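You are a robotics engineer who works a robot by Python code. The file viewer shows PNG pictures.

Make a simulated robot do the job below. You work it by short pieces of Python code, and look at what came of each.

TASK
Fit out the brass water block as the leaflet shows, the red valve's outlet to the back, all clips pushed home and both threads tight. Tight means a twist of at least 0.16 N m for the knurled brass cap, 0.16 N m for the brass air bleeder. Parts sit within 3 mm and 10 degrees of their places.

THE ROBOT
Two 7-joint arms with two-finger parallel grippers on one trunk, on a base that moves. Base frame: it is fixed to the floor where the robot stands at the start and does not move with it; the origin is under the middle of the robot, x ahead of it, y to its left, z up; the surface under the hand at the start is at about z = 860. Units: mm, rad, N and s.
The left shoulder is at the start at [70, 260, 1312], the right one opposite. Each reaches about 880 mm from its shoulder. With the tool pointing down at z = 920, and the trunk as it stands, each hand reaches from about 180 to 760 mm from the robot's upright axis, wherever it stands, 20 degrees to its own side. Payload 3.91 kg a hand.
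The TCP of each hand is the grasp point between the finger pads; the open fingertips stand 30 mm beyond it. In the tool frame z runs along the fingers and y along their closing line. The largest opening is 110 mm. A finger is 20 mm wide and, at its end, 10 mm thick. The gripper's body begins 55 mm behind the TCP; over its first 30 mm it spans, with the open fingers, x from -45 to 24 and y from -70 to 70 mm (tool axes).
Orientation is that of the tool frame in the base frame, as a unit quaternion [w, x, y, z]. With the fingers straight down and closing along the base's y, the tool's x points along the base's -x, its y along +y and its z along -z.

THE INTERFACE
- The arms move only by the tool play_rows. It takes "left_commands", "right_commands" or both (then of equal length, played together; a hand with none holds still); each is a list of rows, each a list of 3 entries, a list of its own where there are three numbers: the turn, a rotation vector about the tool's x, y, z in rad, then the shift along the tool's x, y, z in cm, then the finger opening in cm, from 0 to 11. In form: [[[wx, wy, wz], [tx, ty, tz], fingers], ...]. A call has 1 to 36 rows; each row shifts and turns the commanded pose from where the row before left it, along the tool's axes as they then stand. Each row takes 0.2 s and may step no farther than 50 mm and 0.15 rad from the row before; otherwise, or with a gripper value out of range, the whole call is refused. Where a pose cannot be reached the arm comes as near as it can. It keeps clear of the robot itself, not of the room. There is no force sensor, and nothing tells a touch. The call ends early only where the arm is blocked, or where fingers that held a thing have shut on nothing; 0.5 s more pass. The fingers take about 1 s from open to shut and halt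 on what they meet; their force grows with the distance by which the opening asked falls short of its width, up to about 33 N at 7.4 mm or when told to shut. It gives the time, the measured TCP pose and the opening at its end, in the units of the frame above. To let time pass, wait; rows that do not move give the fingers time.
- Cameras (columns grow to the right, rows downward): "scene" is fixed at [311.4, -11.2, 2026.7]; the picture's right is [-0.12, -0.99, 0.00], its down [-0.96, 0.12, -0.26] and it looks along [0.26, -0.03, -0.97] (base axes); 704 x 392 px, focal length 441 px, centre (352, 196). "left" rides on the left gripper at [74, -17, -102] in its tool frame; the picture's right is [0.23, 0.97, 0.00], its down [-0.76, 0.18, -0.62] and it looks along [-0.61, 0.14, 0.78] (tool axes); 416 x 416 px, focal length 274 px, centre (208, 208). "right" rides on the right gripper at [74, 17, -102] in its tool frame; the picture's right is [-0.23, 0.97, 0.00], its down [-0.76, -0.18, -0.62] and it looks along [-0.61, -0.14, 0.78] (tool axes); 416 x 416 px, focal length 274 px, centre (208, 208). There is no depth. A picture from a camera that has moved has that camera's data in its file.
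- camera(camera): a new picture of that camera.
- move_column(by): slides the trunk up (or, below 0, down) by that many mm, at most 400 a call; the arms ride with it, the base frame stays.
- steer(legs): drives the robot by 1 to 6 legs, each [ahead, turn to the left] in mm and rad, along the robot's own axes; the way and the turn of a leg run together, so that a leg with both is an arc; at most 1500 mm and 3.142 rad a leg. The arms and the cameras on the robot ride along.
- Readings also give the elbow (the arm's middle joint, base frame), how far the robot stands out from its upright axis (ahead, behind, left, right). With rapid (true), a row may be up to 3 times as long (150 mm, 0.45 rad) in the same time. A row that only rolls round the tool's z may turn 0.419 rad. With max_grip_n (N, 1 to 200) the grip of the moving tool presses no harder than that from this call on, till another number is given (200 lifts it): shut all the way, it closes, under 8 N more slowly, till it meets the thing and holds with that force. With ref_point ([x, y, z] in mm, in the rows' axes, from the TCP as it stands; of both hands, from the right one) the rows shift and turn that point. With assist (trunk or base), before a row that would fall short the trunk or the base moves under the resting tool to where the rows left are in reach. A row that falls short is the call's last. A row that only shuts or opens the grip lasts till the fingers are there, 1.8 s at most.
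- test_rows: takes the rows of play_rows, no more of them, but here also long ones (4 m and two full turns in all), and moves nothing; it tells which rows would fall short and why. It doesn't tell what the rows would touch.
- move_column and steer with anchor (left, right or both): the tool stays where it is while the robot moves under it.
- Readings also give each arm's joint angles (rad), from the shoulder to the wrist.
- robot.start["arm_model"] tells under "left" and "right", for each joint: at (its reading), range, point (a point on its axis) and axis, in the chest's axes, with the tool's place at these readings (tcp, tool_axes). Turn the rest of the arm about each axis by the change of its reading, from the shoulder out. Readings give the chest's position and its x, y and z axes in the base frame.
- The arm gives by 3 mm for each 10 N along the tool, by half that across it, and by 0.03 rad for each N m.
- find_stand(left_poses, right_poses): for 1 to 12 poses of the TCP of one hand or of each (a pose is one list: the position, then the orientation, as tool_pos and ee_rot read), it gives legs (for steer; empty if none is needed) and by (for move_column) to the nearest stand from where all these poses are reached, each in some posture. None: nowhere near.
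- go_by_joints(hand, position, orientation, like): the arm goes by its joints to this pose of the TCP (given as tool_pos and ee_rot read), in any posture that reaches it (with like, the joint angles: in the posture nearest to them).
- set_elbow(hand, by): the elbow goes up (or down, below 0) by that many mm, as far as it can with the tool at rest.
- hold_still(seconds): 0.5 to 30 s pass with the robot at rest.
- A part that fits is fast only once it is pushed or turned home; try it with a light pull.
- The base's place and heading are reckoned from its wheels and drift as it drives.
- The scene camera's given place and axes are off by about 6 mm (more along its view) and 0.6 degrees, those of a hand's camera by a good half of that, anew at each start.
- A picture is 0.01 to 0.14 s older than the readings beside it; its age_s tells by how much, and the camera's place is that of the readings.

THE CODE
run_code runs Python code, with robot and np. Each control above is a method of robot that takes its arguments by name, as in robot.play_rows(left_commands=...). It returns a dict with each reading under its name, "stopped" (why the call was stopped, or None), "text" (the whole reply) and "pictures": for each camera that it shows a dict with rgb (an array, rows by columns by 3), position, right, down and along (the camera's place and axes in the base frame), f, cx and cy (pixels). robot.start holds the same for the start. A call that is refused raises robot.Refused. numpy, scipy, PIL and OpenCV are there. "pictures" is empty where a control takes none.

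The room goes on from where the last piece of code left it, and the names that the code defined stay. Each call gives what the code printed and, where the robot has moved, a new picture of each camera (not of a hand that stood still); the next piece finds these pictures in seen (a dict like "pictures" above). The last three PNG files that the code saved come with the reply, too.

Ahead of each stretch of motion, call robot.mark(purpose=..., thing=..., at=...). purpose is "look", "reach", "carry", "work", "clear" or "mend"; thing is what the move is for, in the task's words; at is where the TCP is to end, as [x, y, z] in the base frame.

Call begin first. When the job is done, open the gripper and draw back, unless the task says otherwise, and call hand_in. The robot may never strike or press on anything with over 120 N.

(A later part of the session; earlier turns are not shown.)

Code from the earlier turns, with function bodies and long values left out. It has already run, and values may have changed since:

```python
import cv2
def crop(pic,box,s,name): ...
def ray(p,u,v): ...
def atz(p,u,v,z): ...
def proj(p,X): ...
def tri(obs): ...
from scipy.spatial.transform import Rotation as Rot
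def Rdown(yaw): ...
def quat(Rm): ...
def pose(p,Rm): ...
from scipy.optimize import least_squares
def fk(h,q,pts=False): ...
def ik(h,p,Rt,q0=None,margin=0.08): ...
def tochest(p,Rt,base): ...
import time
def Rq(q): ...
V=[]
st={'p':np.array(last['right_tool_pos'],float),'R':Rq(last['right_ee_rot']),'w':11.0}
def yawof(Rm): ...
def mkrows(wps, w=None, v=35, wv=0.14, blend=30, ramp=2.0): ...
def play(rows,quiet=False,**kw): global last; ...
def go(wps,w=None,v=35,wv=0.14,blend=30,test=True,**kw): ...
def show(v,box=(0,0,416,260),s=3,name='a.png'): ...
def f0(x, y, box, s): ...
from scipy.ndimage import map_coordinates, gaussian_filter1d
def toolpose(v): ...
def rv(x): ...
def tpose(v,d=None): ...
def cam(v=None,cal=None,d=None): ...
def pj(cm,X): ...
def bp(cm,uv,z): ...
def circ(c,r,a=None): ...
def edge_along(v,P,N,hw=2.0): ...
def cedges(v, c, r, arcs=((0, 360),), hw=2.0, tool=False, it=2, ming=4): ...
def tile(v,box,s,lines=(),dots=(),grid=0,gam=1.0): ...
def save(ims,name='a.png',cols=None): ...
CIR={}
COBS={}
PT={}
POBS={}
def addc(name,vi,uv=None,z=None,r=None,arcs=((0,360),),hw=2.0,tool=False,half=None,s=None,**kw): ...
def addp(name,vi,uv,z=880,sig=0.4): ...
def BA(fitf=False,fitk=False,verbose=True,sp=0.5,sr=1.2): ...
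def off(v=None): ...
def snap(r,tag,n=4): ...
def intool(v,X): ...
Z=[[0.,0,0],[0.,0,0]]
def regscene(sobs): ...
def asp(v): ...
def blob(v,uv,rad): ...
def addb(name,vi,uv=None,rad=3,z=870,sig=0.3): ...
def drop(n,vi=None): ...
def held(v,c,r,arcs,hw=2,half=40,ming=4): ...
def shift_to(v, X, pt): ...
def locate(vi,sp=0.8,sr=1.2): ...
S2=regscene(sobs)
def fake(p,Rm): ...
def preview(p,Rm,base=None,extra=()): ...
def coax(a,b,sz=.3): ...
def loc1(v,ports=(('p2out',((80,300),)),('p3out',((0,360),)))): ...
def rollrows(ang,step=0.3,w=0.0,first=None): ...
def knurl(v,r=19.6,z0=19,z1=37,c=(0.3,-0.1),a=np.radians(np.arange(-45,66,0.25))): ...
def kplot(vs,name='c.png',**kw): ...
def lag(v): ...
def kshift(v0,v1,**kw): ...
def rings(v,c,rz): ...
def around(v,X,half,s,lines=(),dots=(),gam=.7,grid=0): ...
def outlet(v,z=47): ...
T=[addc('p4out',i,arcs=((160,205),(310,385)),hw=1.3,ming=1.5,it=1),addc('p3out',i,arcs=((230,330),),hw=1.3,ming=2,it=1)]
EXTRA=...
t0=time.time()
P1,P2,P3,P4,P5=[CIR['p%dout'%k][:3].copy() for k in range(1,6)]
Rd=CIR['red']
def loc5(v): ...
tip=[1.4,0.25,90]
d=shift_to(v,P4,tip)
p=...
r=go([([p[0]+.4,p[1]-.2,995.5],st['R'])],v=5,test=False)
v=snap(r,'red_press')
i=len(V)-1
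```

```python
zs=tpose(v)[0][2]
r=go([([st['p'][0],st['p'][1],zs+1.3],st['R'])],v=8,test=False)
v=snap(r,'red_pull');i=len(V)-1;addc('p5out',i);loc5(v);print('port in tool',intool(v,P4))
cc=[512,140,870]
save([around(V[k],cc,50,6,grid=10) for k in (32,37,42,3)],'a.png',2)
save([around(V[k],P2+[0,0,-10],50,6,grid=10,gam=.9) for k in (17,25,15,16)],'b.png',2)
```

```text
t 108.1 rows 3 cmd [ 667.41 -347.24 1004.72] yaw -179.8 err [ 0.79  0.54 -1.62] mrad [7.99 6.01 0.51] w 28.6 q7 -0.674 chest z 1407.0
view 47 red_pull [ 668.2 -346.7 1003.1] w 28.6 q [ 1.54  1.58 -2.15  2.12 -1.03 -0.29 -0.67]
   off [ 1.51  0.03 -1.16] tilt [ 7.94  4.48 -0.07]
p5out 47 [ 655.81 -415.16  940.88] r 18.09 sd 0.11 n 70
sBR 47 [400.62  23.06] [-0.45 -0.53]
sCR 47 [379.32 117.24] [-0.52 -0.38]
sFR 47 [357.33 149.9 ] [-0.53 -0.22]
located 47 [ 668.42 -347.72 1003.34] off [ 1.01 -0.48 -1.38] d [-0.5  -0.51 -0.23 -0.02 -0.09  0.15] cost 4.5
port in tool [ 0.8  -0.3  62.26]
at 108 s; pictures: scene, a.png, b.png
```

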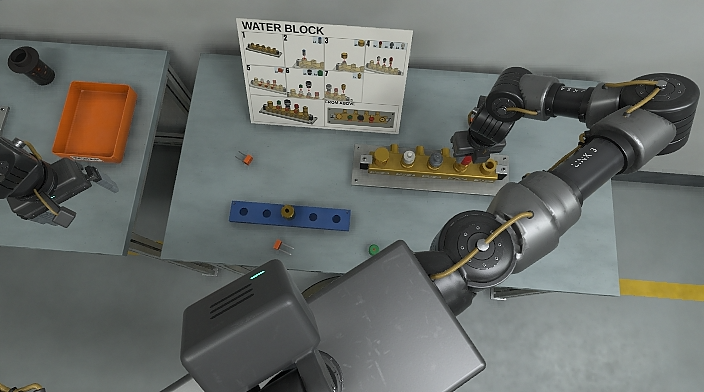

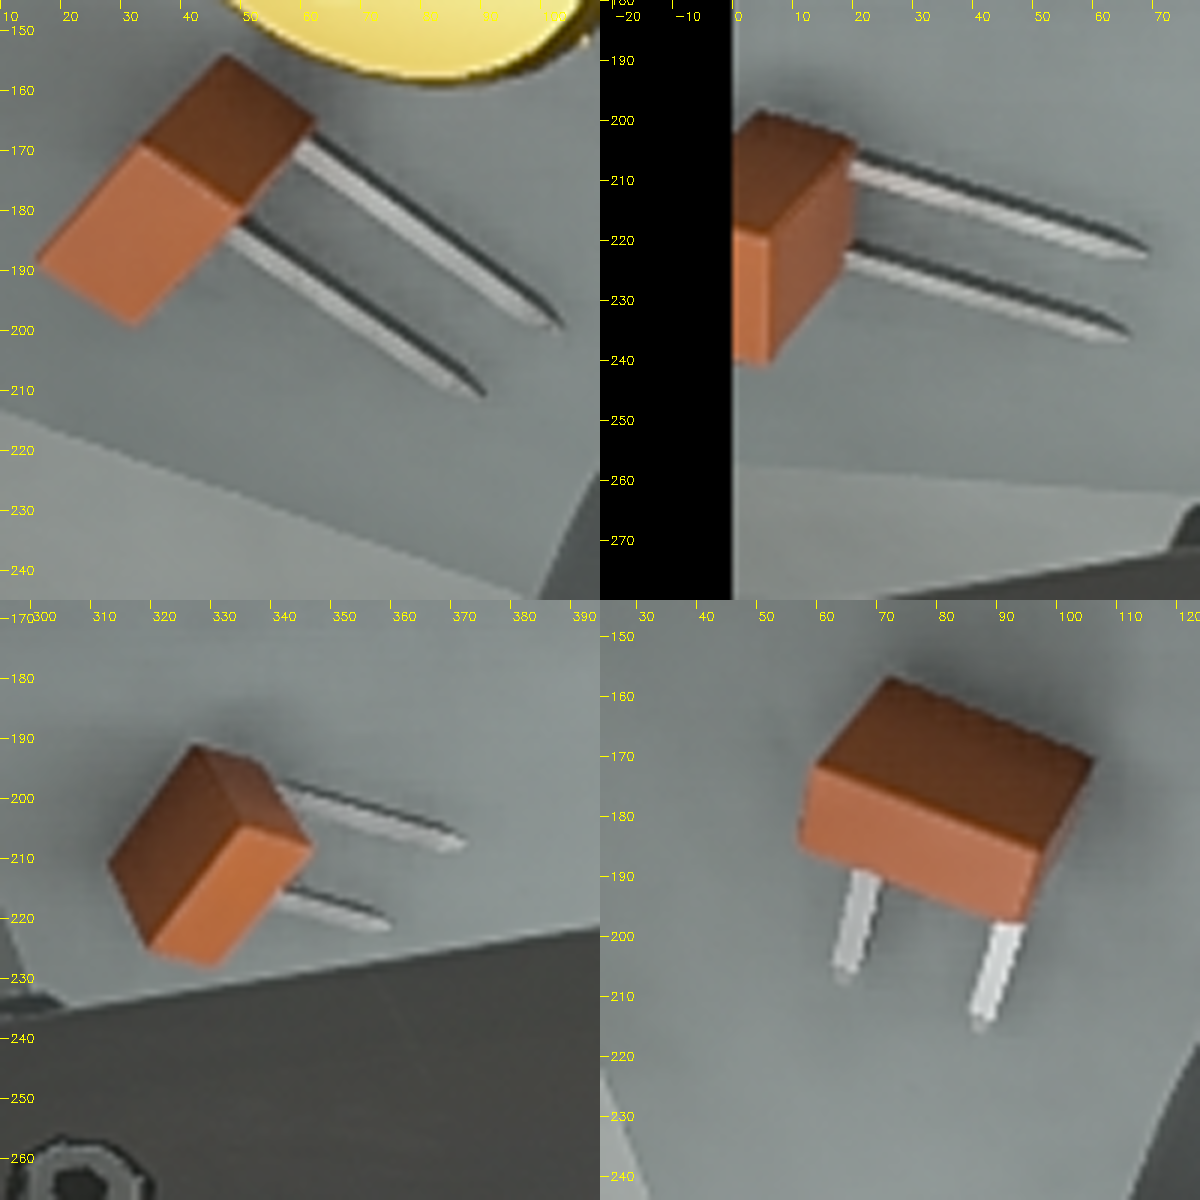

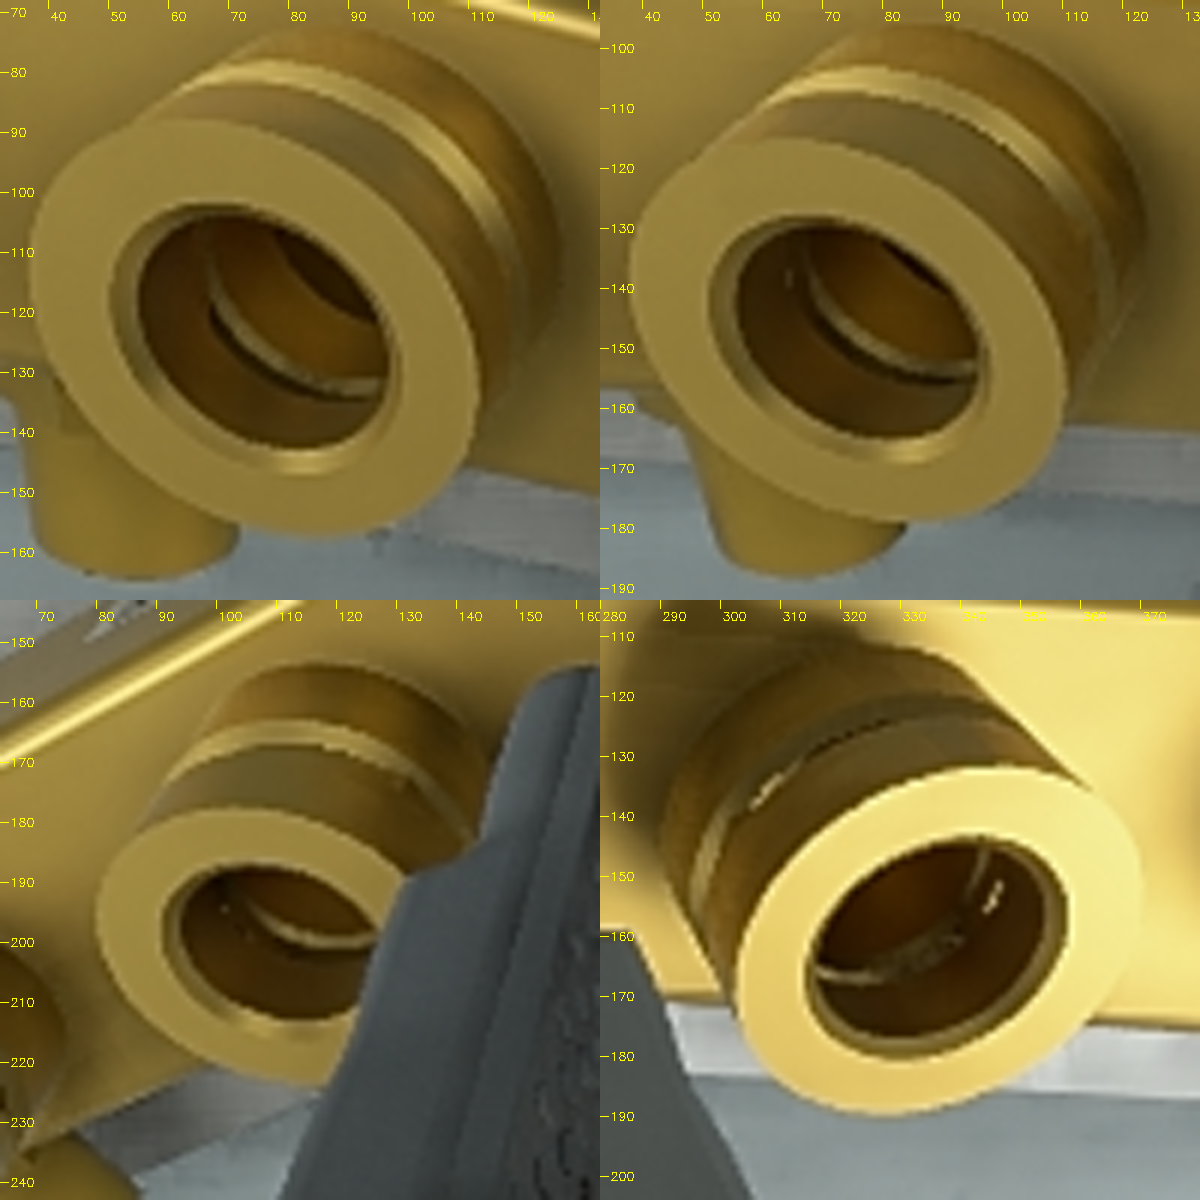

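```python
ub=np.array([P1[1]-P5[1],-(P1[0]-P5[0]),0]);ub/=np.linalg.norm(ub);vb=np.array([-ub[1],ub[0],0]);ab=np.arctan2(ub[1],ub[0]);print(np.degrees(ab))
def unwrap(v,Pc,r_=18):
    a=np.radians(np.arange(-100,100,0.5))+ab+np.pi;z=np.arange(2,-28,-0.1);A,Zz=np.meshgrid(a,z)
    U=pj(cam(v),np.stack([Pc[0]+r_*np.cos(A),Pc[1]+r_*np.sin(A),Pc[2]+Zz],-1))
    im=np.stack([map_coordinates(v['rgb'][...,k],[U[...,1]-.5,U[...,0]-.5],order=3) for k in range(3)],-1)
    g=gaussian_filter1d(im[:,140:260].mean((1,2)),5,order=1)
    from scipy.signal import find_peaks
    pk,_=find_peaks(np.abs(g),height=0.25*np.abs(g).max());print(v['tag'],np.round(z[pk],1),np.sign(g[pk]))
    im=np.ascontiguousarray(np.clip(im,0,255).astype(np.uint8))
    for k in range(0,-28,-2): cv2.line(im,(0,(2-k)*10),(10,(2-k)*10),(255,255,255),1);cv2.putText(im,str(k),(12,(2-k)*10+4),0,.35,(255,255,255),1)
    return im
save([unwrap(V[k],Pc) for k,Pc in [(17,P2),(21,P2),(25,P2),(14,P2),(15,P2),(11,P2),(14,P3),(15,P3),(11,P3)]],'a.png',3)
# clip model: origin at the bottom centre of the block's front face, x along the prongs
def A_(k,X,xy,o=(0,0),half=50,s=6): return np.round(pj(cam(V[k]),X))-half+(np.array(xy)-o)/s
CO=[]
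for k,o,D in [(32,(0,0),{'A':(33,261),'B':(141,143),'C':(134,326),'D':(243,206),'F':(225,52),'H':(318,119),'TL':(568,331),'TR':(488,398)}),
 (37,(600,0),{'C':(770,367),'D':(770,237),'F':(758,109),'H':(857,140),'TL':(1152,254),'TR':(1132,337)}),
 (42,(0,600),{'A':(147,949),'B':(243,823),'C':(213,968),'D':(313,847),'E':(106,863),'F':(191,743),'H':(262,764),'TL':(470,846),'TR':(394,928)}),
 (3,(600,600),{'TL':(978,1033),'TR':(842,985)})]:
    for n,xy in D.items(): CO.append((k,n,A_(k,cc,xy,o)))
for n,xy in {'A':(106,396),'B':(285,196),'C':(257,505),'D':(428,307),'F':(387,87),'H':(520,197),'TL':(882,549),'TR':(752,660)}.items(): CO.append((31,n,np.array([40,120])+np.array(xy)/11))
for n,xy in {'TL':(755,520),'TR':(606,461)}.items(): CO.append((2,n,np.array([80,120])+(np.array(xy)-[520,0])/8))
for k in(2,3):
    for n in 'ABCDEF': CO.append((k,n,POBS[('c'+n,k)][0]))
V[42]['d']=V[41]['d']*0.3
def cpts(g):
    w,t,h,Lp,s,hp=g
    return {'A':[-t,-w/2,h],'B':[-t,w/2,h],'C':[0,-w/2,h],'D':[0,w/2,h],'E':[-t,-w/2,0],'F':[-t,w/2,0],'G':[0,-w/2,0],'H':[0,w/2,0],'TL':[Lp,s/2,hp],'TR':[Lp,-s/2,hp]}
def cR(y,p,r_=0): return Rot.from_euler('ZYX',[y,p,r_]).as_matrix()
def f(x):
    M=cpts(x[5:11]);Rm=cR(x[3],x[4]);ks=sorted({c[0] for c in CO});sh=dict(zip(ks,x[11:].reshape(-1,2)))
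    return np.r_[np.ravel([pj(cam(V[k]),x[:3]+Rm@M[n])+sh[k]-uv for k,n,uv in CO])/.35,x[11:]/.6]
s=least_squares(f,np.r_[520,148,860,np.radians(-121),0.05,24,12,20,40,17,3,np.zeros(12)],loss='soft_l1')
sg=np.sqrt(np.diag(np.linalg.inv(s.jac.T@s.jac)))
print(s.x[:3],np.degrees(s.x[3:5]),np.degrees(sg[3:5]),s.x[5:11],sg[5:11],s.x[11:],np.abs(s.fun).max(),2*s.cost,len(s.fun))
CG=s.x[5:11].copy();CLF=s.x[:5].copy();M=cpts(CG);print({n:np.round(CLF[:3]+cR(*CLF[3:5])@M[n],1) for n in M})
```

```text
-11.107565995550964
cap_t2 [ -0.  -11.3 -17.2] [-1.  1. -1.]
cap_t4 [ -0.1 -11.5 -17.2] [-1.  1. -1.]
cap_t6 [ -0.7 -12.5 -18.3] [-1.  1. -1.]
cap_over [ -0.1 -11.2 -17.4] [-1.  1. -1.]
cap_on [ -0.  -11.6 -17.3] [-1.  1. -1.]
pass1 [ -0.  -11.4 -17.4] [-1.  1. -1.]
cap_over [ -0.2 -11.3 -17.2] [-1.  1. -1.]
cap_on [  1.5  -0.2 -11.7 -17.2] [ 1. -1.  1. -1.]
pass1 [ -0.1 -12.1 -17.4] [-1.  1. -1.]
[519.97 148.4  859.74] [-120.44    0.27] [0.17 0.32] [23.45 11.33 19.06 36.95 17.23  0.87] [0.13 0.11 0.18 0.19 0.21 0.31] [ 0.09  0.24 -0.    0.14  0.09 -0.15  0.05 -0.26  0.23  0.12 -0.75  0.27] 2.4633672308520516 40.77238323668799 106
{'A': array([515.6, 164. , 878.9]), 'B': array([535.8, 152.2, 878.9]), 'C': array([509.8, 154.3, 878.8]), 'D': array([530. , 142.4, 878.8]), 'E': array([515.6, 164.1, 859.8]), 'F': array([535.8, 152.2, 859.8]), 'G': array([509.9, 154.3, 859.7]), 'H': array([530.1, 142.5, 859.7]), 'TL': array([508.7, 112.2, 860.4]), 'TR': array([493.8, 120.9, 860.4])}
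at 108 s; pictures: a.png
```

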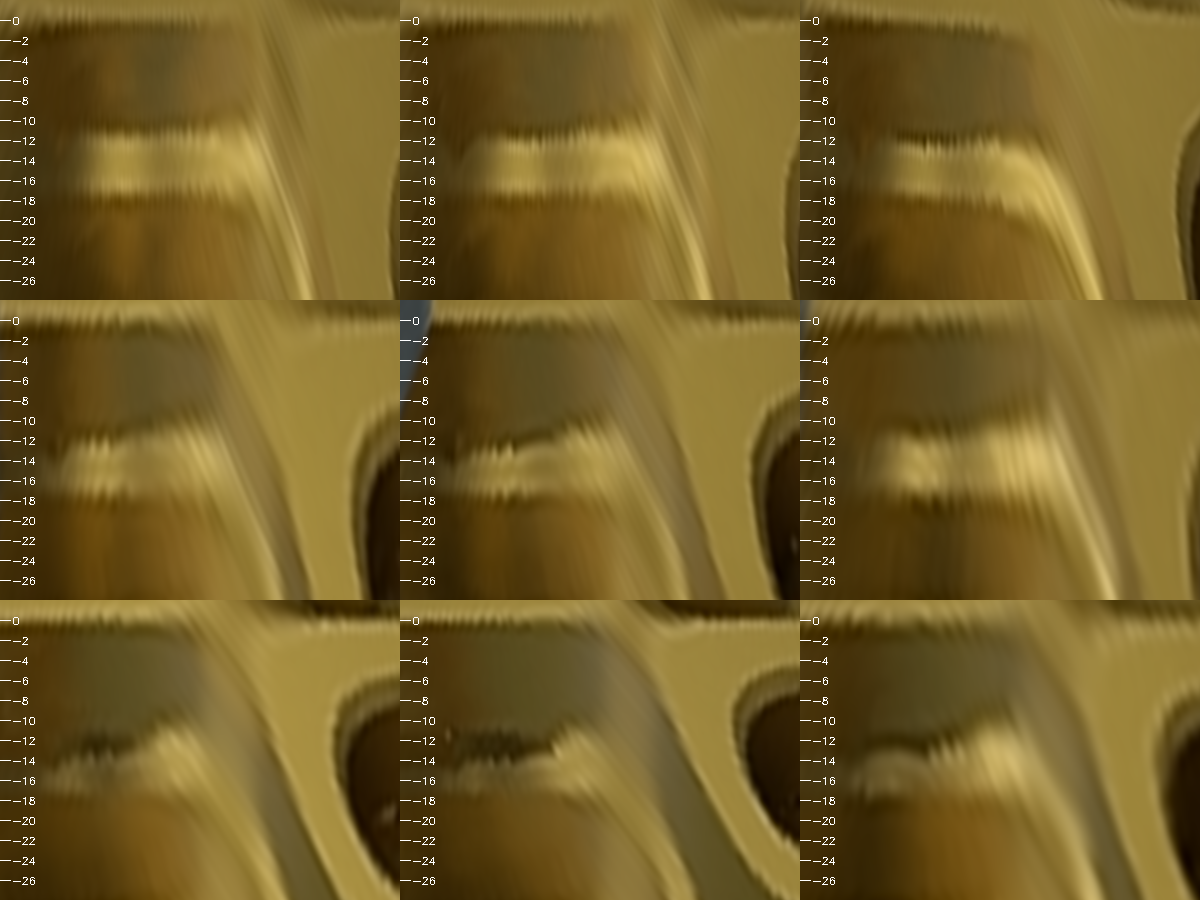

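```python
t1=atz(S2,440+343/8,70+395/8,861);t2=atz(S2,440+360/8,70+432/8,861);cb=atz(S2,440+260/8,70+419/8,879)
dd=(t1+t2)/2-cb;aR=np.arctan2(dd[1],dd[0]);print(cb,np.degrees(aR),np.linalg.norm(dd[:2]))
robot.mark(purpose="clear",thing="red valve",at=[float(P4[0]),float(P4[1]),1045.])
r=play([Z+[4.4]],quiet=True)
robot.mark(purpose="reach",thing="clip",at=[float(cb[0]),float(cb[1]),893.])
Rn=Rdown(aR+np.pi);tp=cb[:2]-3.3*np.array([np.cos(aR),np.sin(aR)])
r=go([(st['p']+[0,0,45],st['R']),([tp[0],tp[1],1000],Rn),([tp[0],tp[1],935],Rn)],blend=22,v=36)
v=snap(r,'clipR_over');i=len(V)-1;show(v)
```

```text
[ 805.37 -415.91  879.  ] -81.13242450338072 39.69862613011947
t 112.7 rows 16 cmd [ 804.86 -412.65  935.  ] yaw 98.9 err [-2.06  0.05 -0.9 ] mrad [5.64 0.44 5.29] w 43.6 q7 0.417 chest z 1408.4
view 48 clipR_over [ 802.8 -412.6  934.1] w 43.6 q [ 1.32  1.31 -2.12  1.4  -0.78  0.07  0.42]
   off [-1.15 -0.45 -0.71] tilt [5.18 0.94 3.35]
at 113 s; pictures: scene, right, a.png
```

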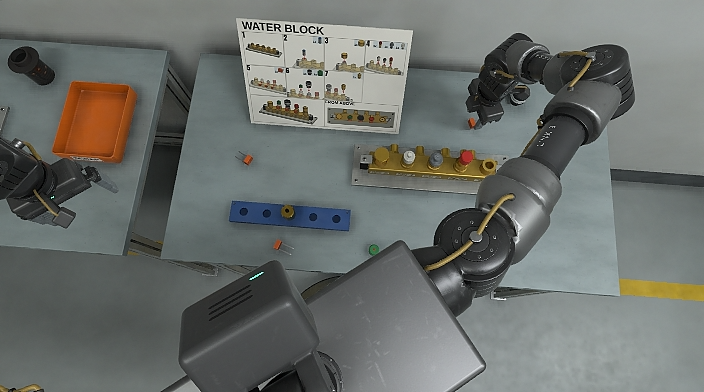

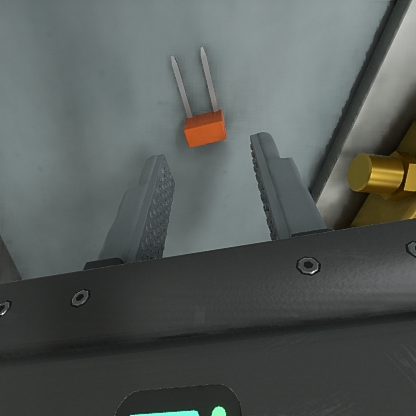

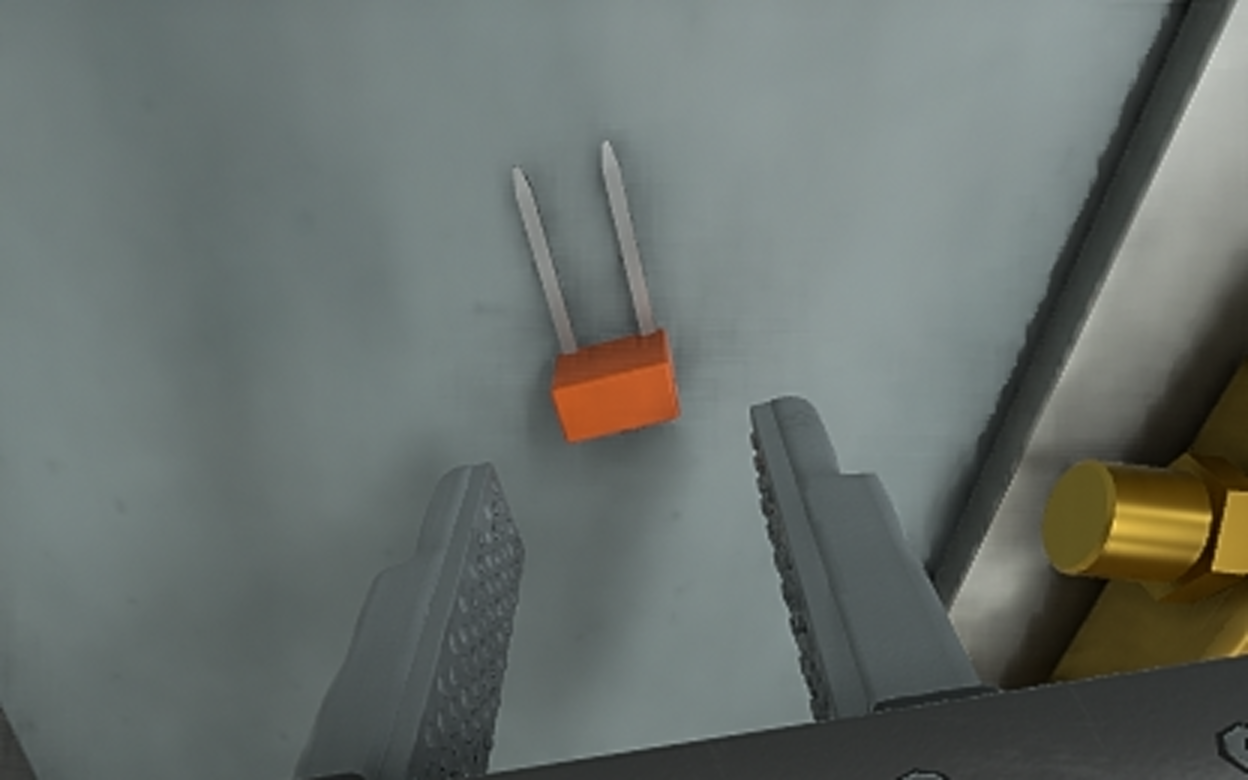

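```python
CGm=dict(w=23.5,t=11.4,h=19.0,L=37.0,s=17.2,pw=3.0,hp=1.1)
def clip_samples(g,gripped):
    w,t,h,Lp,s_,pw,hp=[g[k] for k in('w','t','h','L','s','pw','hp')];P_=[];D_=[]
    def seg(a,b,n):
        a=np.array(a,float);b=np.array(b,float)
        for u in np.linspace(0,1,n):P_.append(a+u*(b-a));D_.append((b-a)/np.linalg.norm(b-a))
    e=w/2-3
    seg([-t,-e,h],[-t,e,h],10);seg([0,-e,h],[0,e,h],10);seg([0,-5,0],[0,5,0],8)
    if not gripped: seg([-t+2,w/2,h],[-2,w/2,h],5)
    for y in(-s_/2,s_/2):
        for k in(-1,1): seg([4,y+k*pw/2,hp+.4],[30,y+k*pw/2,hp+.4],12)
    return np.array(P_),np.array(D_)
def clip_lines(cm,o,Rm,g=CGm):
    M=cpts([g[k] for k in('w','t','h','L','s','hp')]);X=lambda q:pj(cm,o+np.array(q,float)@Rm.T)
    return [X([M[k] for k in 'ABDCGHDCA']),X([[0,g['s']/2,g['hp']],M['TL']]),X([[0,-g['s']/2,g['hp']],M['TR']])]
def clipfit(v,cm,o,Rm,sig,gripped=False,hws=(5,3,1.5,1.2),g=CGm,shape=False):
    o0=np.array(o,float);R0=Rm.copy();x=np.zeros(6+4*shape)
    def mod(x):
        g2=dict(g)
        if shape:
            for k,a in zip(('t','h','s','pw'),x[6:]): g2[k]+=a
        P_,D_=clip_samples(g2,gripped);Rm=R0@rv(np.radians(x[3:6]));o=o0+R0@x[:3];return o+P_@Rm.T,D_@Rm.T,o,Rm,g2
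    for hw in hws:
        X,D_,_,_,_=mod(x);U=pj(cm,X);Tn=pj(cm,X+D_)-U;N=np.c_[Tn[:,1],-Tn[:,0]];N/=np.linalg.norm(N,axis=1)[:,None]
        E=[];idx=[]
        for k in range(len(U)):
            e,gk=edge_along(v,U[k:k+1],N[k:k+1],min(hw,2.2) if k>=len(U)-48 else hw)
            if len(e) and gk[0]>3:E.append(e[0]);idx.append(k)
        E=np.array(E)
        s=least_squares(lambda x:np.r_[((pj(cm,mod(x)[0][idx])-E)*N[idx]).sum(1)/.3,x[:6]/sig,x[6:]/.3],x,loss='soft_l1');x=s.x
    _,_,o,Rm,g2=mod(x);print('clipfit n',len(idx),'rms px %.2f'%(0.3*s.fun[:len(idx)].std()),'dx',x)
    return o,Rm
ZT=859.7
def clip_on_table(v,tips):
    X=bp(cam(v),np.array(tips,float),ZT+1);d=X[0]-X[1];a=np.arctan2(d[1],d[0])-np.pi/2
    o=np.r_[X.mean(0)[:2]-37*np.array([np.cos(a),np.sin(a)]),ZT];print('init',o,np.degrees(a),np.linalg.norm(d))
    return o,a
X=bp(cam(v),np.array([[516,166],[606,141]])/3,ZT+1);B_=bp(cam(v),np.array([[570,353],[646,335]])/3,ZT+2)
dd=X.mean(0)-B_.mean(0);a=np.arctan2(dd[1],dd[0]);print(np.degrees(a),np.linalg.norm(dd),np.linalg.norm(X[0]-X[1]))
o,Rc=clipfit(v,cam(v),np.r_[B_.mean(0)[:2],ZT],cR(a,0),np.array([3,3,.7,.1,.1,3]),shape=True)
print(o,np.degrees(np.arctan2(Rc[1,0],Rc[0,0])),intool(v,o))
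save(tile(v,(150,35,260,160),8,clip_lines(cam(v),o,Rc)),'a.png')
```

```text
-80.7831371292742 36.14532480153085 17.329485172133374
clipfit n 81 rms px 0.16 dx [-0.42 -0.39 -0.48  0.04 -0.02  1.    0.32  0.03 -0.08  0.04]
[ 807.29 -422.22  859.22] -79.78290064339389 [ 9.96 -2.1  75.01]
at 113 s; pictures: a.png
```

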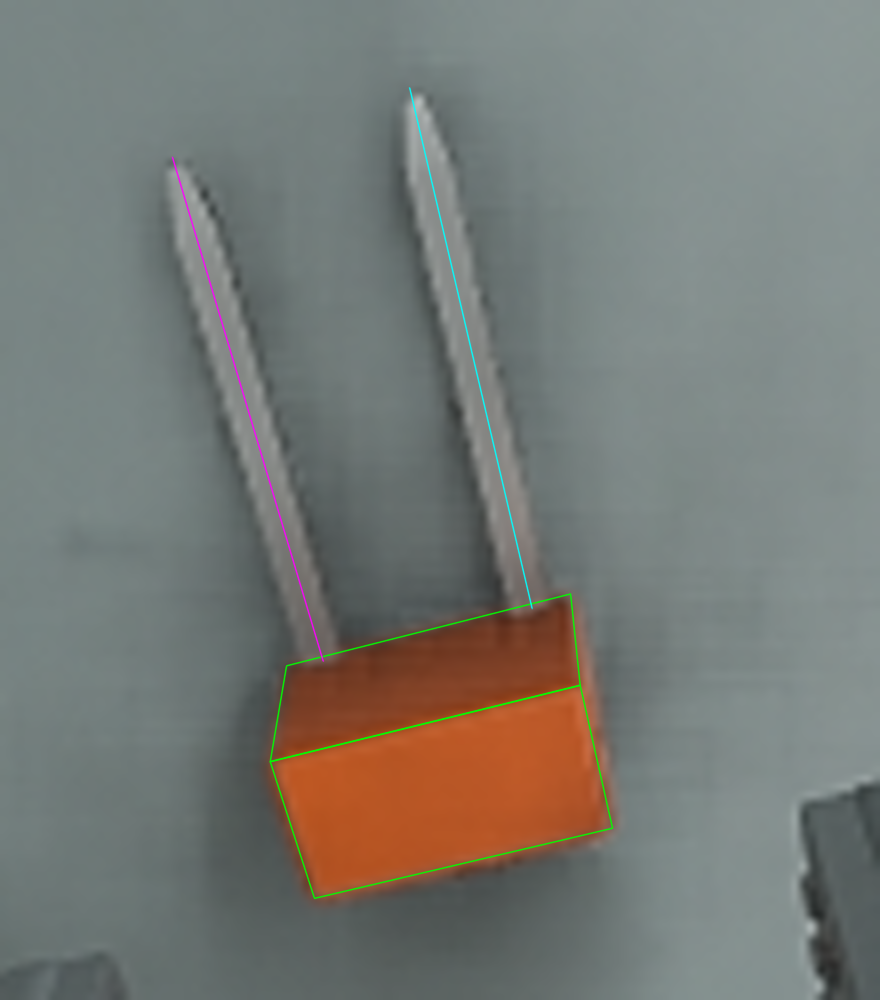

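```python
CGm.update(t=11.7,s=17.15,L=36.7)
RT=np.diag([1.,-1,-1])
def clip_tool(v,o=(8.5,0,33.3),Rm=RT,gripped=True,sig=(2,1.5,1,1,2,2),**kw):
    o,Rm=clipfit(v,cam(),o,Rm,np.array(sig,float),gripped,**kw)
    tip=o+Rm@[CGm['L'],0,CGm['hp']];print('   clip in tool',o,'roll/pitch/yaw',np.degrees(Rot.from_matrix(RT.T@Rm).as_rotvec()),'tip',tip)
    return o,Rm
def pick_clip(v,o,Rc):
    a=np.arctan2(Rc[1,0],Rc[0,0]);tgt=np.r_[o[:2]-8.5*Rc[:2,0],893.0]
    robot.mark(purpose="reach",thing="clip",at=[float(x) for x in tgt])
    r=go([(tgt-0.5*off(v),Rdown(a+np.pi-0.002))],v=16,test=False)
    v=snap(r,'clip_pre');Rt_=tpose(v)[1]
    o1,R1=clip_tool(v,intool(v,o),Rt_.T@Rc,False,(2,2,.8,.15,.15,2))
    return v,o1,R1
v,o1,R1=pick_clip(v,o,Rc)
T=[tile(v,(145,55,265,195),5,clip_lines(cam(),o1,R1))]
if abs(o1[1])<1.5 and 6.5<o1[0]<10.5:
    r=play([Z+[0.0]],max_grip_n=200)
    v=snap(r,'clip_grip');o2,R2=clip_tool(v,o1*[1,0,1],R1,True,(1,1,.5,.5,2,2),hws=(3,1.5,1.2))
    T.append(tile(v,(145,55,265,195),5,clip_lines(cam(),o2,R2)))
save(T)
```

```text
t 114.0 rows 5 cmd [ 806.35 -413.63  893.36] yaw 100.1 err [-0.15 -0.97  0.34] mrad [6.92 2.03 2.18] w 43.6 q7 0.412 chest z 1408.4
view 49 clip_pre [ 806.2 -414.6  893.7] w 43.6 q [ 1.2   1.23 -2.12  1.28 -0.67  0.12  0.41]
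   off [-0.22 -0.76  0.54] tilt [6.66 3.08 1.51]
clipfit n 81 rms px 0.25 dx [-0.27  0.39  0.67  0.09  0.02 -0.05]
   clip in tool [ 7.88 -0.2  33.94] roll/pitch/yaw [ 0.24 -0.41 -0.02] tip [44.57 -0.19 32.58]
t 115.1 rows 1 cmd [ 806.35 -413.63  893.36] yaw 100.1 err [-0.45 -0.87  0.64] mrad [6.67 4.85 2.18] w 22.7 q7 0.412 chest z 1408.4
view 50 clip_grip [ 805.9 -414.5  894. ] w 22.7 q [ 1.2   1.23 -2.12  1.28 -0.67  0.11  0.41]
   off [-0.48 -0.7   0.84] tilt [6.73 3.96 1.5 ]
clipfit n 76 rms px 0.23 dx [ 0.34  0.25  0.28 -0.32  0.02 -0.16]
   clip in tool [ 8.21 -0.25 33.66] roll/pitch/yaw [-0.08 -0.39 -0.18] tip [44.9  -0.13 32.31]
at 115 s; pictures: scene, right, a.png
```

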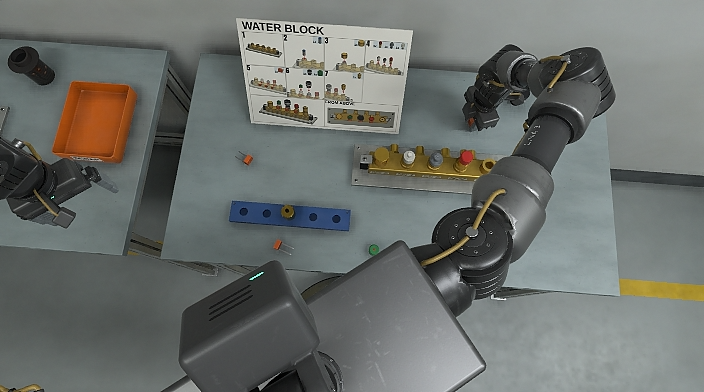

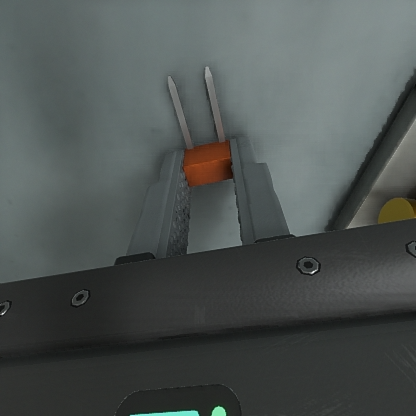

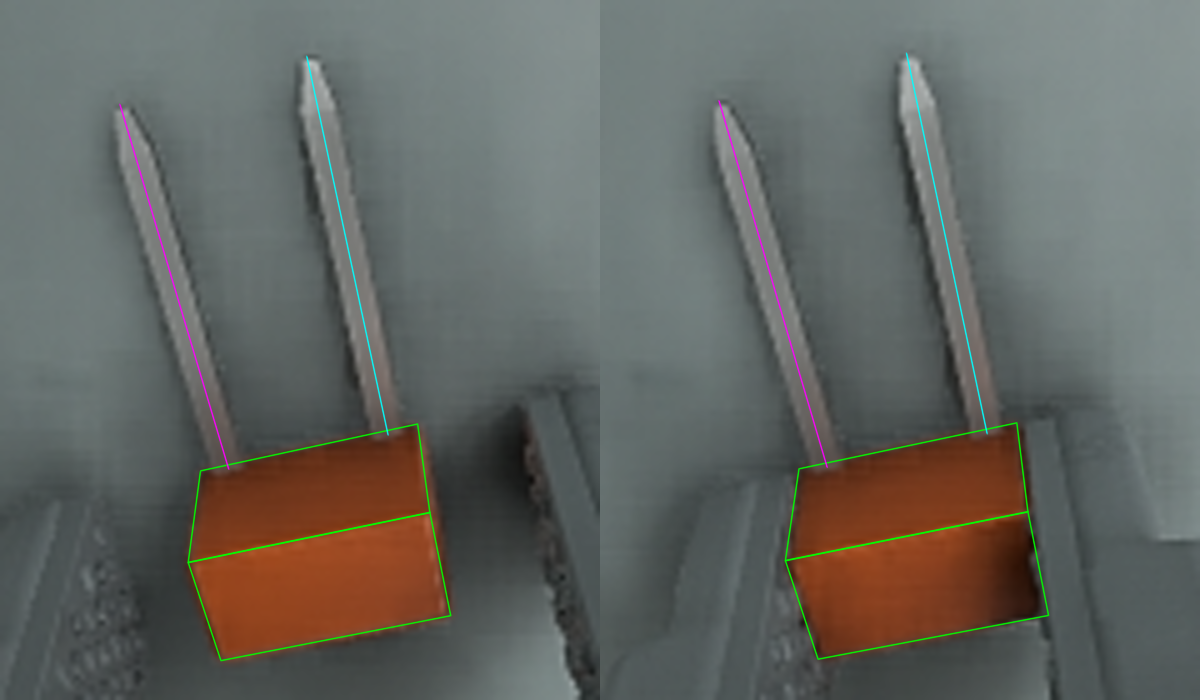

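```python
def slot_pose(Pc,o2,R2,dist):
    # tool pose that puts the clip's front face `dist` before the port's axis, prongs at the slot's height
    cy=np.arctan2(R2[1,0],R2[0,0]);Rn=Rdown(ab+np.pi+cy-0.002)
    m=o2+R2@[25,0,CGm['hp']]
    return Pc+[0,0,-14.0]-ub*(dist-25)-Rn@m,Rn
pa,Rn=slot_pose(P4,o2,R2,65);print(pa)
robot.mark(purpose="carry",thing="clip",at=[float(x) for x in slot_pose(P4,o2,R2,18.5)[0]])
p=st['p'].copy()
r=go([([p[0],p[1],1050],Rdown(np.radians(125))),([pa[0]-2,pa[1],1058],Rn),(pa-[.3,-.3,0],Rn)],blend=28,v=36)
v=snap(r,'clip4_front');i=len(V)-1;show(v)
o2,R2=clip_tool(v,o2,R2,True,(1,1,.5,.5,2,2),hws=(3,1.5,1.2))
save(tile(v,(60,0,416,200),4,clip_lines(cam(),o2,R2)+[pj(cam(v),circ(Pc,18)) for Pc in (P3,P4,P5)]+[pj(cam(v),circ(P4+[0,0,48],15))]),'b.png')
```

```text
[ 597.07 -333.03  959.47]
t 119.1 rows 16 cmd [ 596.77 -332.73  959.47] yaw 169.0 err [0.13 0.53 0.83] mrad [ 1.8  -2.18  6.48] w 22.7 q7 -0.464 chest z 1407.0
view 51 clip4_front [ 596.9 -332.2  960.3] w 22.7 q [ 1.36  1.54 -2.29  2.23 -0.76 -0.52 -0.46]
   off [ 1.47 -0.49  0.89] tilt [ 1.12 -0.61  5.27]
clipfit n 76 rms px 0.30 dx [-0.51  0.05 -1.19  0.52 -1.87 -0.17]
   clip in tool [ 7.71 -0.29 34.85] roll/pitch/yaw [ 0.43 -2.27 -0.35] tip [44.34 -0.06 32.3 ]
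at 119 s; pictures: scene, right, a.png, b.png
```

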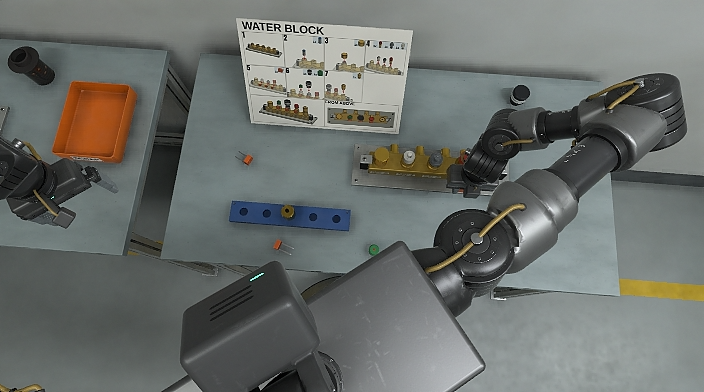

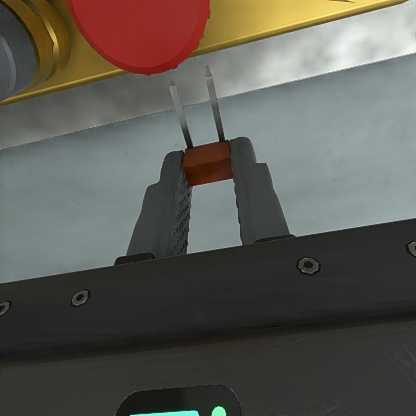

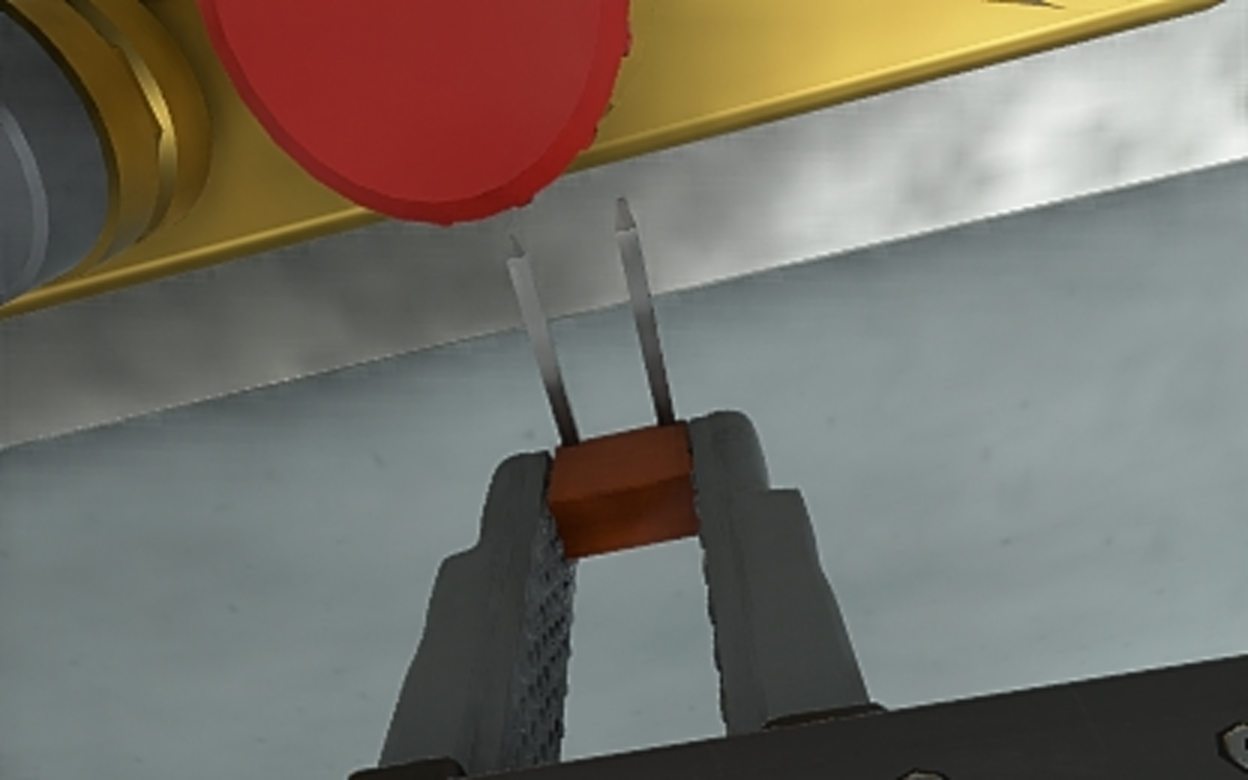

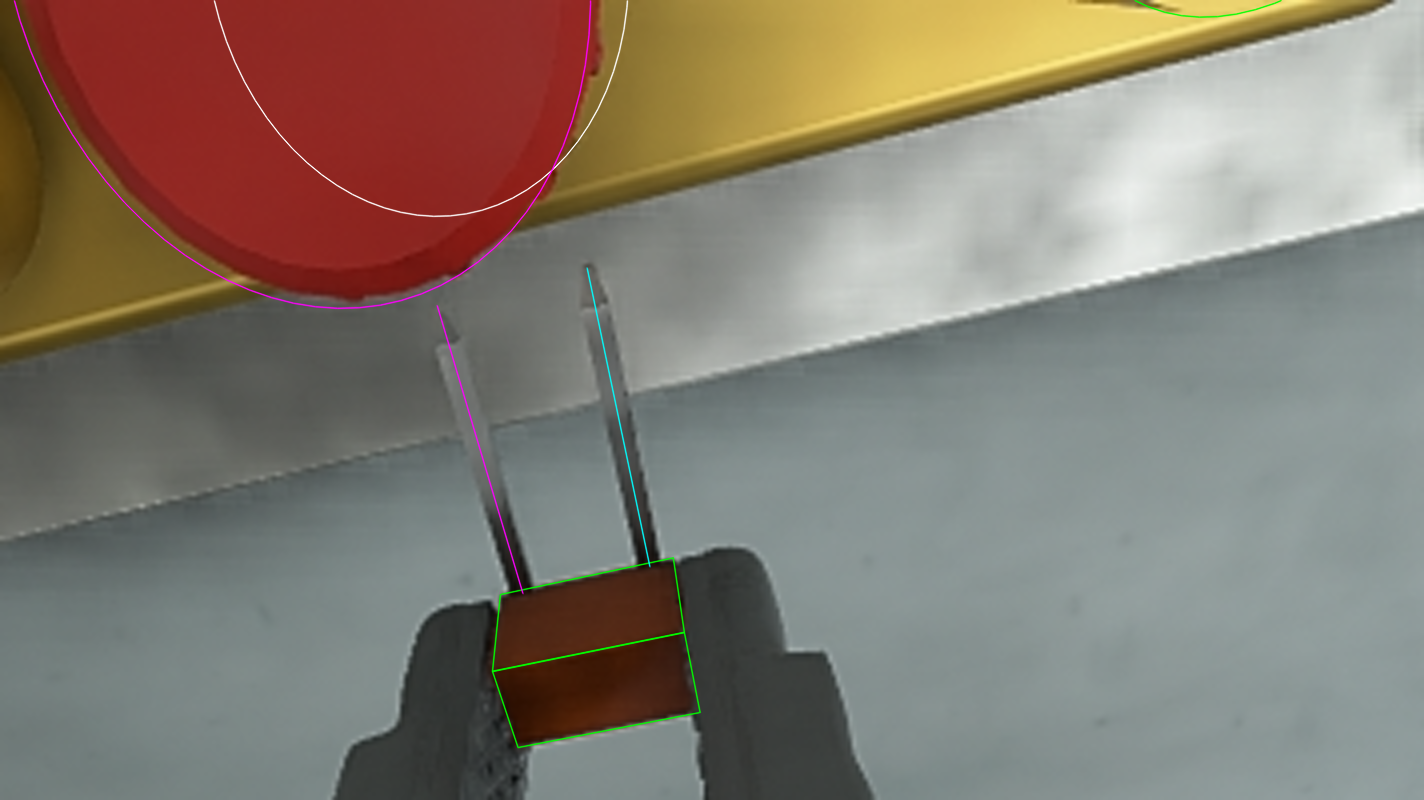

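```python
o2,R2=clip_tool(V[50],o1*[1,0,1],R1,True,(1,1,.3,.3,.3,2),hws=(3,1.5,1.2))
CIR['redin']=np.r_[P4+[0,0,48.2],CIR['red'][3]]
for k,Pc in((2,P2),(3,P3),(4,P4)): CIR['slot%d'%k]=np.r_[Pc+[0,0,-17.3],18];CIR['foot%d'%k]=np.r_[Pc+[0,0,-30],18]
T=[addc('redin',i,arcs=((70,170),),hw=5),addc('p3out',i,arcs=((-70,40),),hw=2.5),addc('slot3',i,arcs=((-70,30),),hw=2.0)]
locate(i);print('port in tool',intool(v,P4+[0,0,-14]))
save([tile(V[k],(155,55,255,195),6) for k in(50,51)],'a.png')
save(tile(v,(0,0,230,110),6,[pj(cam(v),circ(CIR[n][:3],CIR[n][3])) for n in('redin','p3out','slot3')],[COBS[(n,i)] for n in('redin','p3out','slot3')]),'b.png')
```

```text
clipfit n 76 rms px 0.23 dx [ 0.28  0.27  0.17 -0.14 -0.01 -0.2 ]
   clip in tool [ 8.16 -0.27 33.77] roll/pitch/yaw [ 0.1  -0.42 -0.22] tip [44.85 -0.13 32.4 ]
redin 51 [ 669.34 -347.66  989.28] r 15.06 sd 0.05 n 20
p3out 51 [ 682.27 -278.51  941.27] r 18.00 sd 0.05 n 19
slot3 51 [ 682.21 -278.64  923.97] r 17.89 sd 0.08 n 16
located 51 [ 598.05 -332.35  960.11] off [1.28 0.38 0.64] d [-0.2   0.87 -0.25 -2.27 -1.19 -3.99] cost 26.6
port in tool [72.31  0.8  33.17]
at 119 s; pictures: a.png, b.png
```

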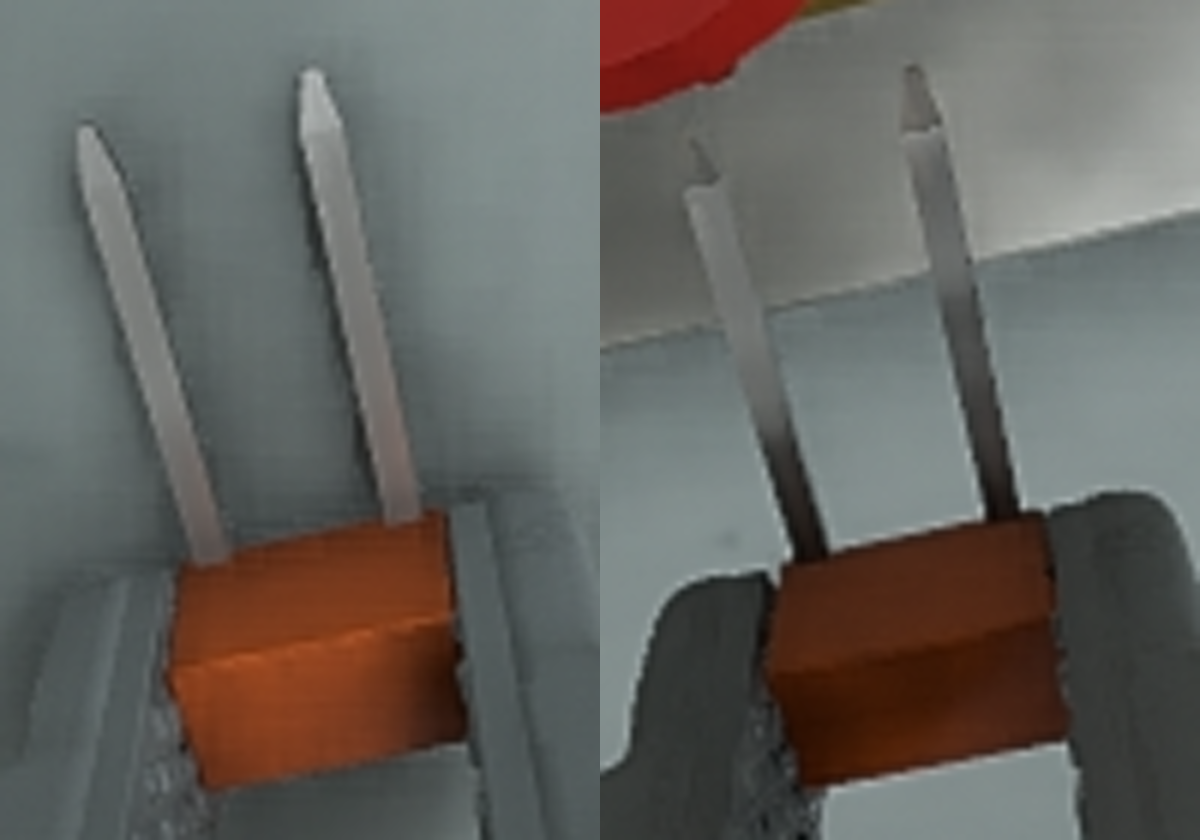

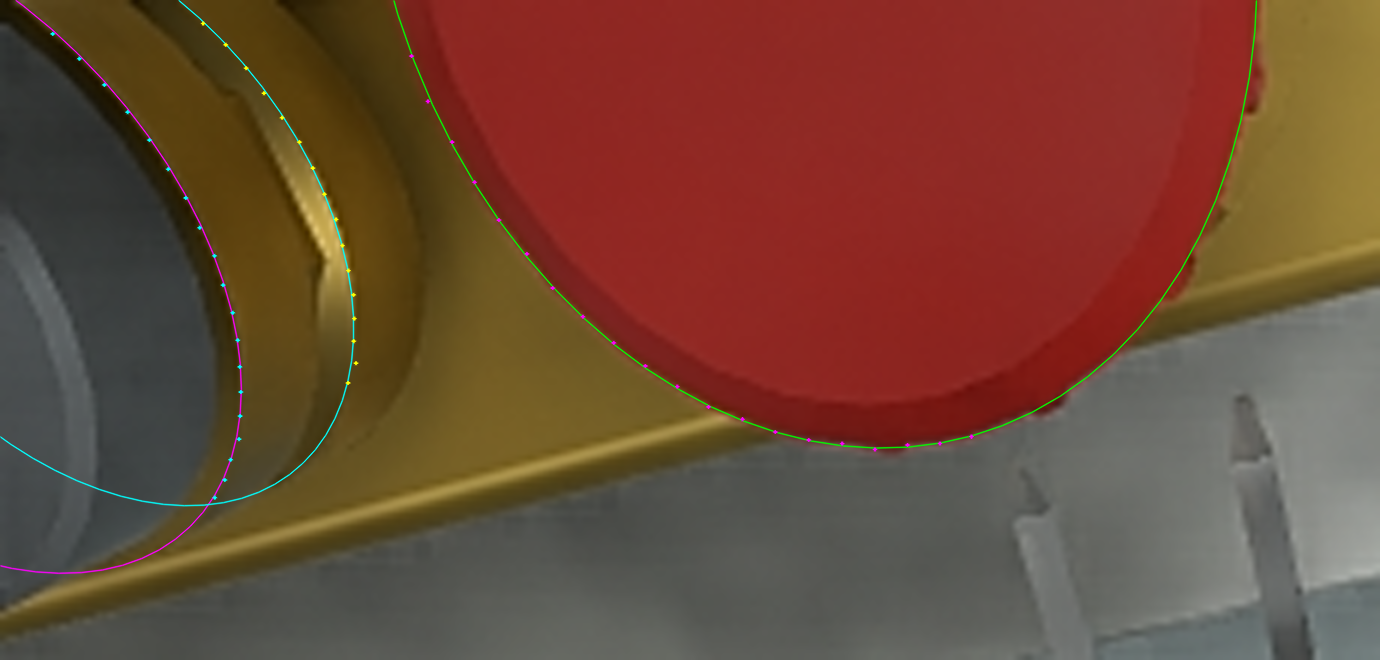

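```python
def uvz(d): return np.array([d@ub,d@vb,d[2]])
Rt_=tpose(v)[1]
p0=st['p']+Rt_@[0,0.6,0.65]
robot.mark(purpose="work",thing="clip",at=[float(x) for x in p0+ub*46])
r=go([(p0+ub*6,st['R']),(p0+ub*19,st['R'])],v=5,test=False)
e=uvz(np.array(r['right_tool_pos'])-st['p']);print('err uvz',e)
v=snap(r,'clip4_a');clip_tool(v,o2,R2,True,(1,1,.5,.5,2,2),hws=(3,1.5,1.2))
if e[0]>-1.8:
    r=go([(p0+ub*45,st['R'])],v=5,test=False)
    e=uvz(np.array(r['right_tool_pos'])-st['p']);print('err uvz',e)
    v=snap(r,'clip4_b')
print('port in tool',intool(v,P4+[0,0,-14]))
save([tile(V[k],(145,55,265,195),4) for k in(-3,-2,-1)],'b.png');show(v)
```

```text
t 120.7 rows 6 cmd [ 615.3  -336.98  958.82] yaw 169.0 err [ 0.3  -1.12  0.78] mrad [ 1.99 -0.19  6.48] w 22.7 q7 -0.48 chest z 1407.0
err uvz [ 0.51 -1.04  0.78]
view 52 clip4_a [ 615.6 -338.1  959.6] w 22.7 q [ 1.37  1.53 -2.26  2.18 -0.79 -0.46 -0.48]
   off [ 0.86 -1.36  1.16] tilt [0.43 0.59 4.64]
clipfit n 45 rms px 0.38 dx [-0.42 -0.1  -1.    0.15 -1.88  0.57]
   clip in tool [ 7.75 -0.17 34.78] roll/pitch/yaw [ 0.24 -2.3   0.35] tip [44.37 -0.39 32.21]
t 122.6 rows 8 cmd [ 640.81 -341.99  958.82] yaw 169.0 err [-0.51 -0.11  1.28] mrad [ 1.99 -0.19  6.48] w 22.7 q7 -0.499 chest z 1407.0
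err uvz [-0.48 -0.21  1.28]
view 53 clip4_b [ 640.3 -342.1  960.1] w 22.7 q [ 1.39  1.52 -2.23  2.11 -0.81 -0.4  -0.5 ]
   off [ 0.06 -0.4   1.03] tilt [ 1.99 -0.81  3.67]
port in tool [28.41 -0.75 32.78]
at 123 s; pictures: scene, right, b.png, a.png
```

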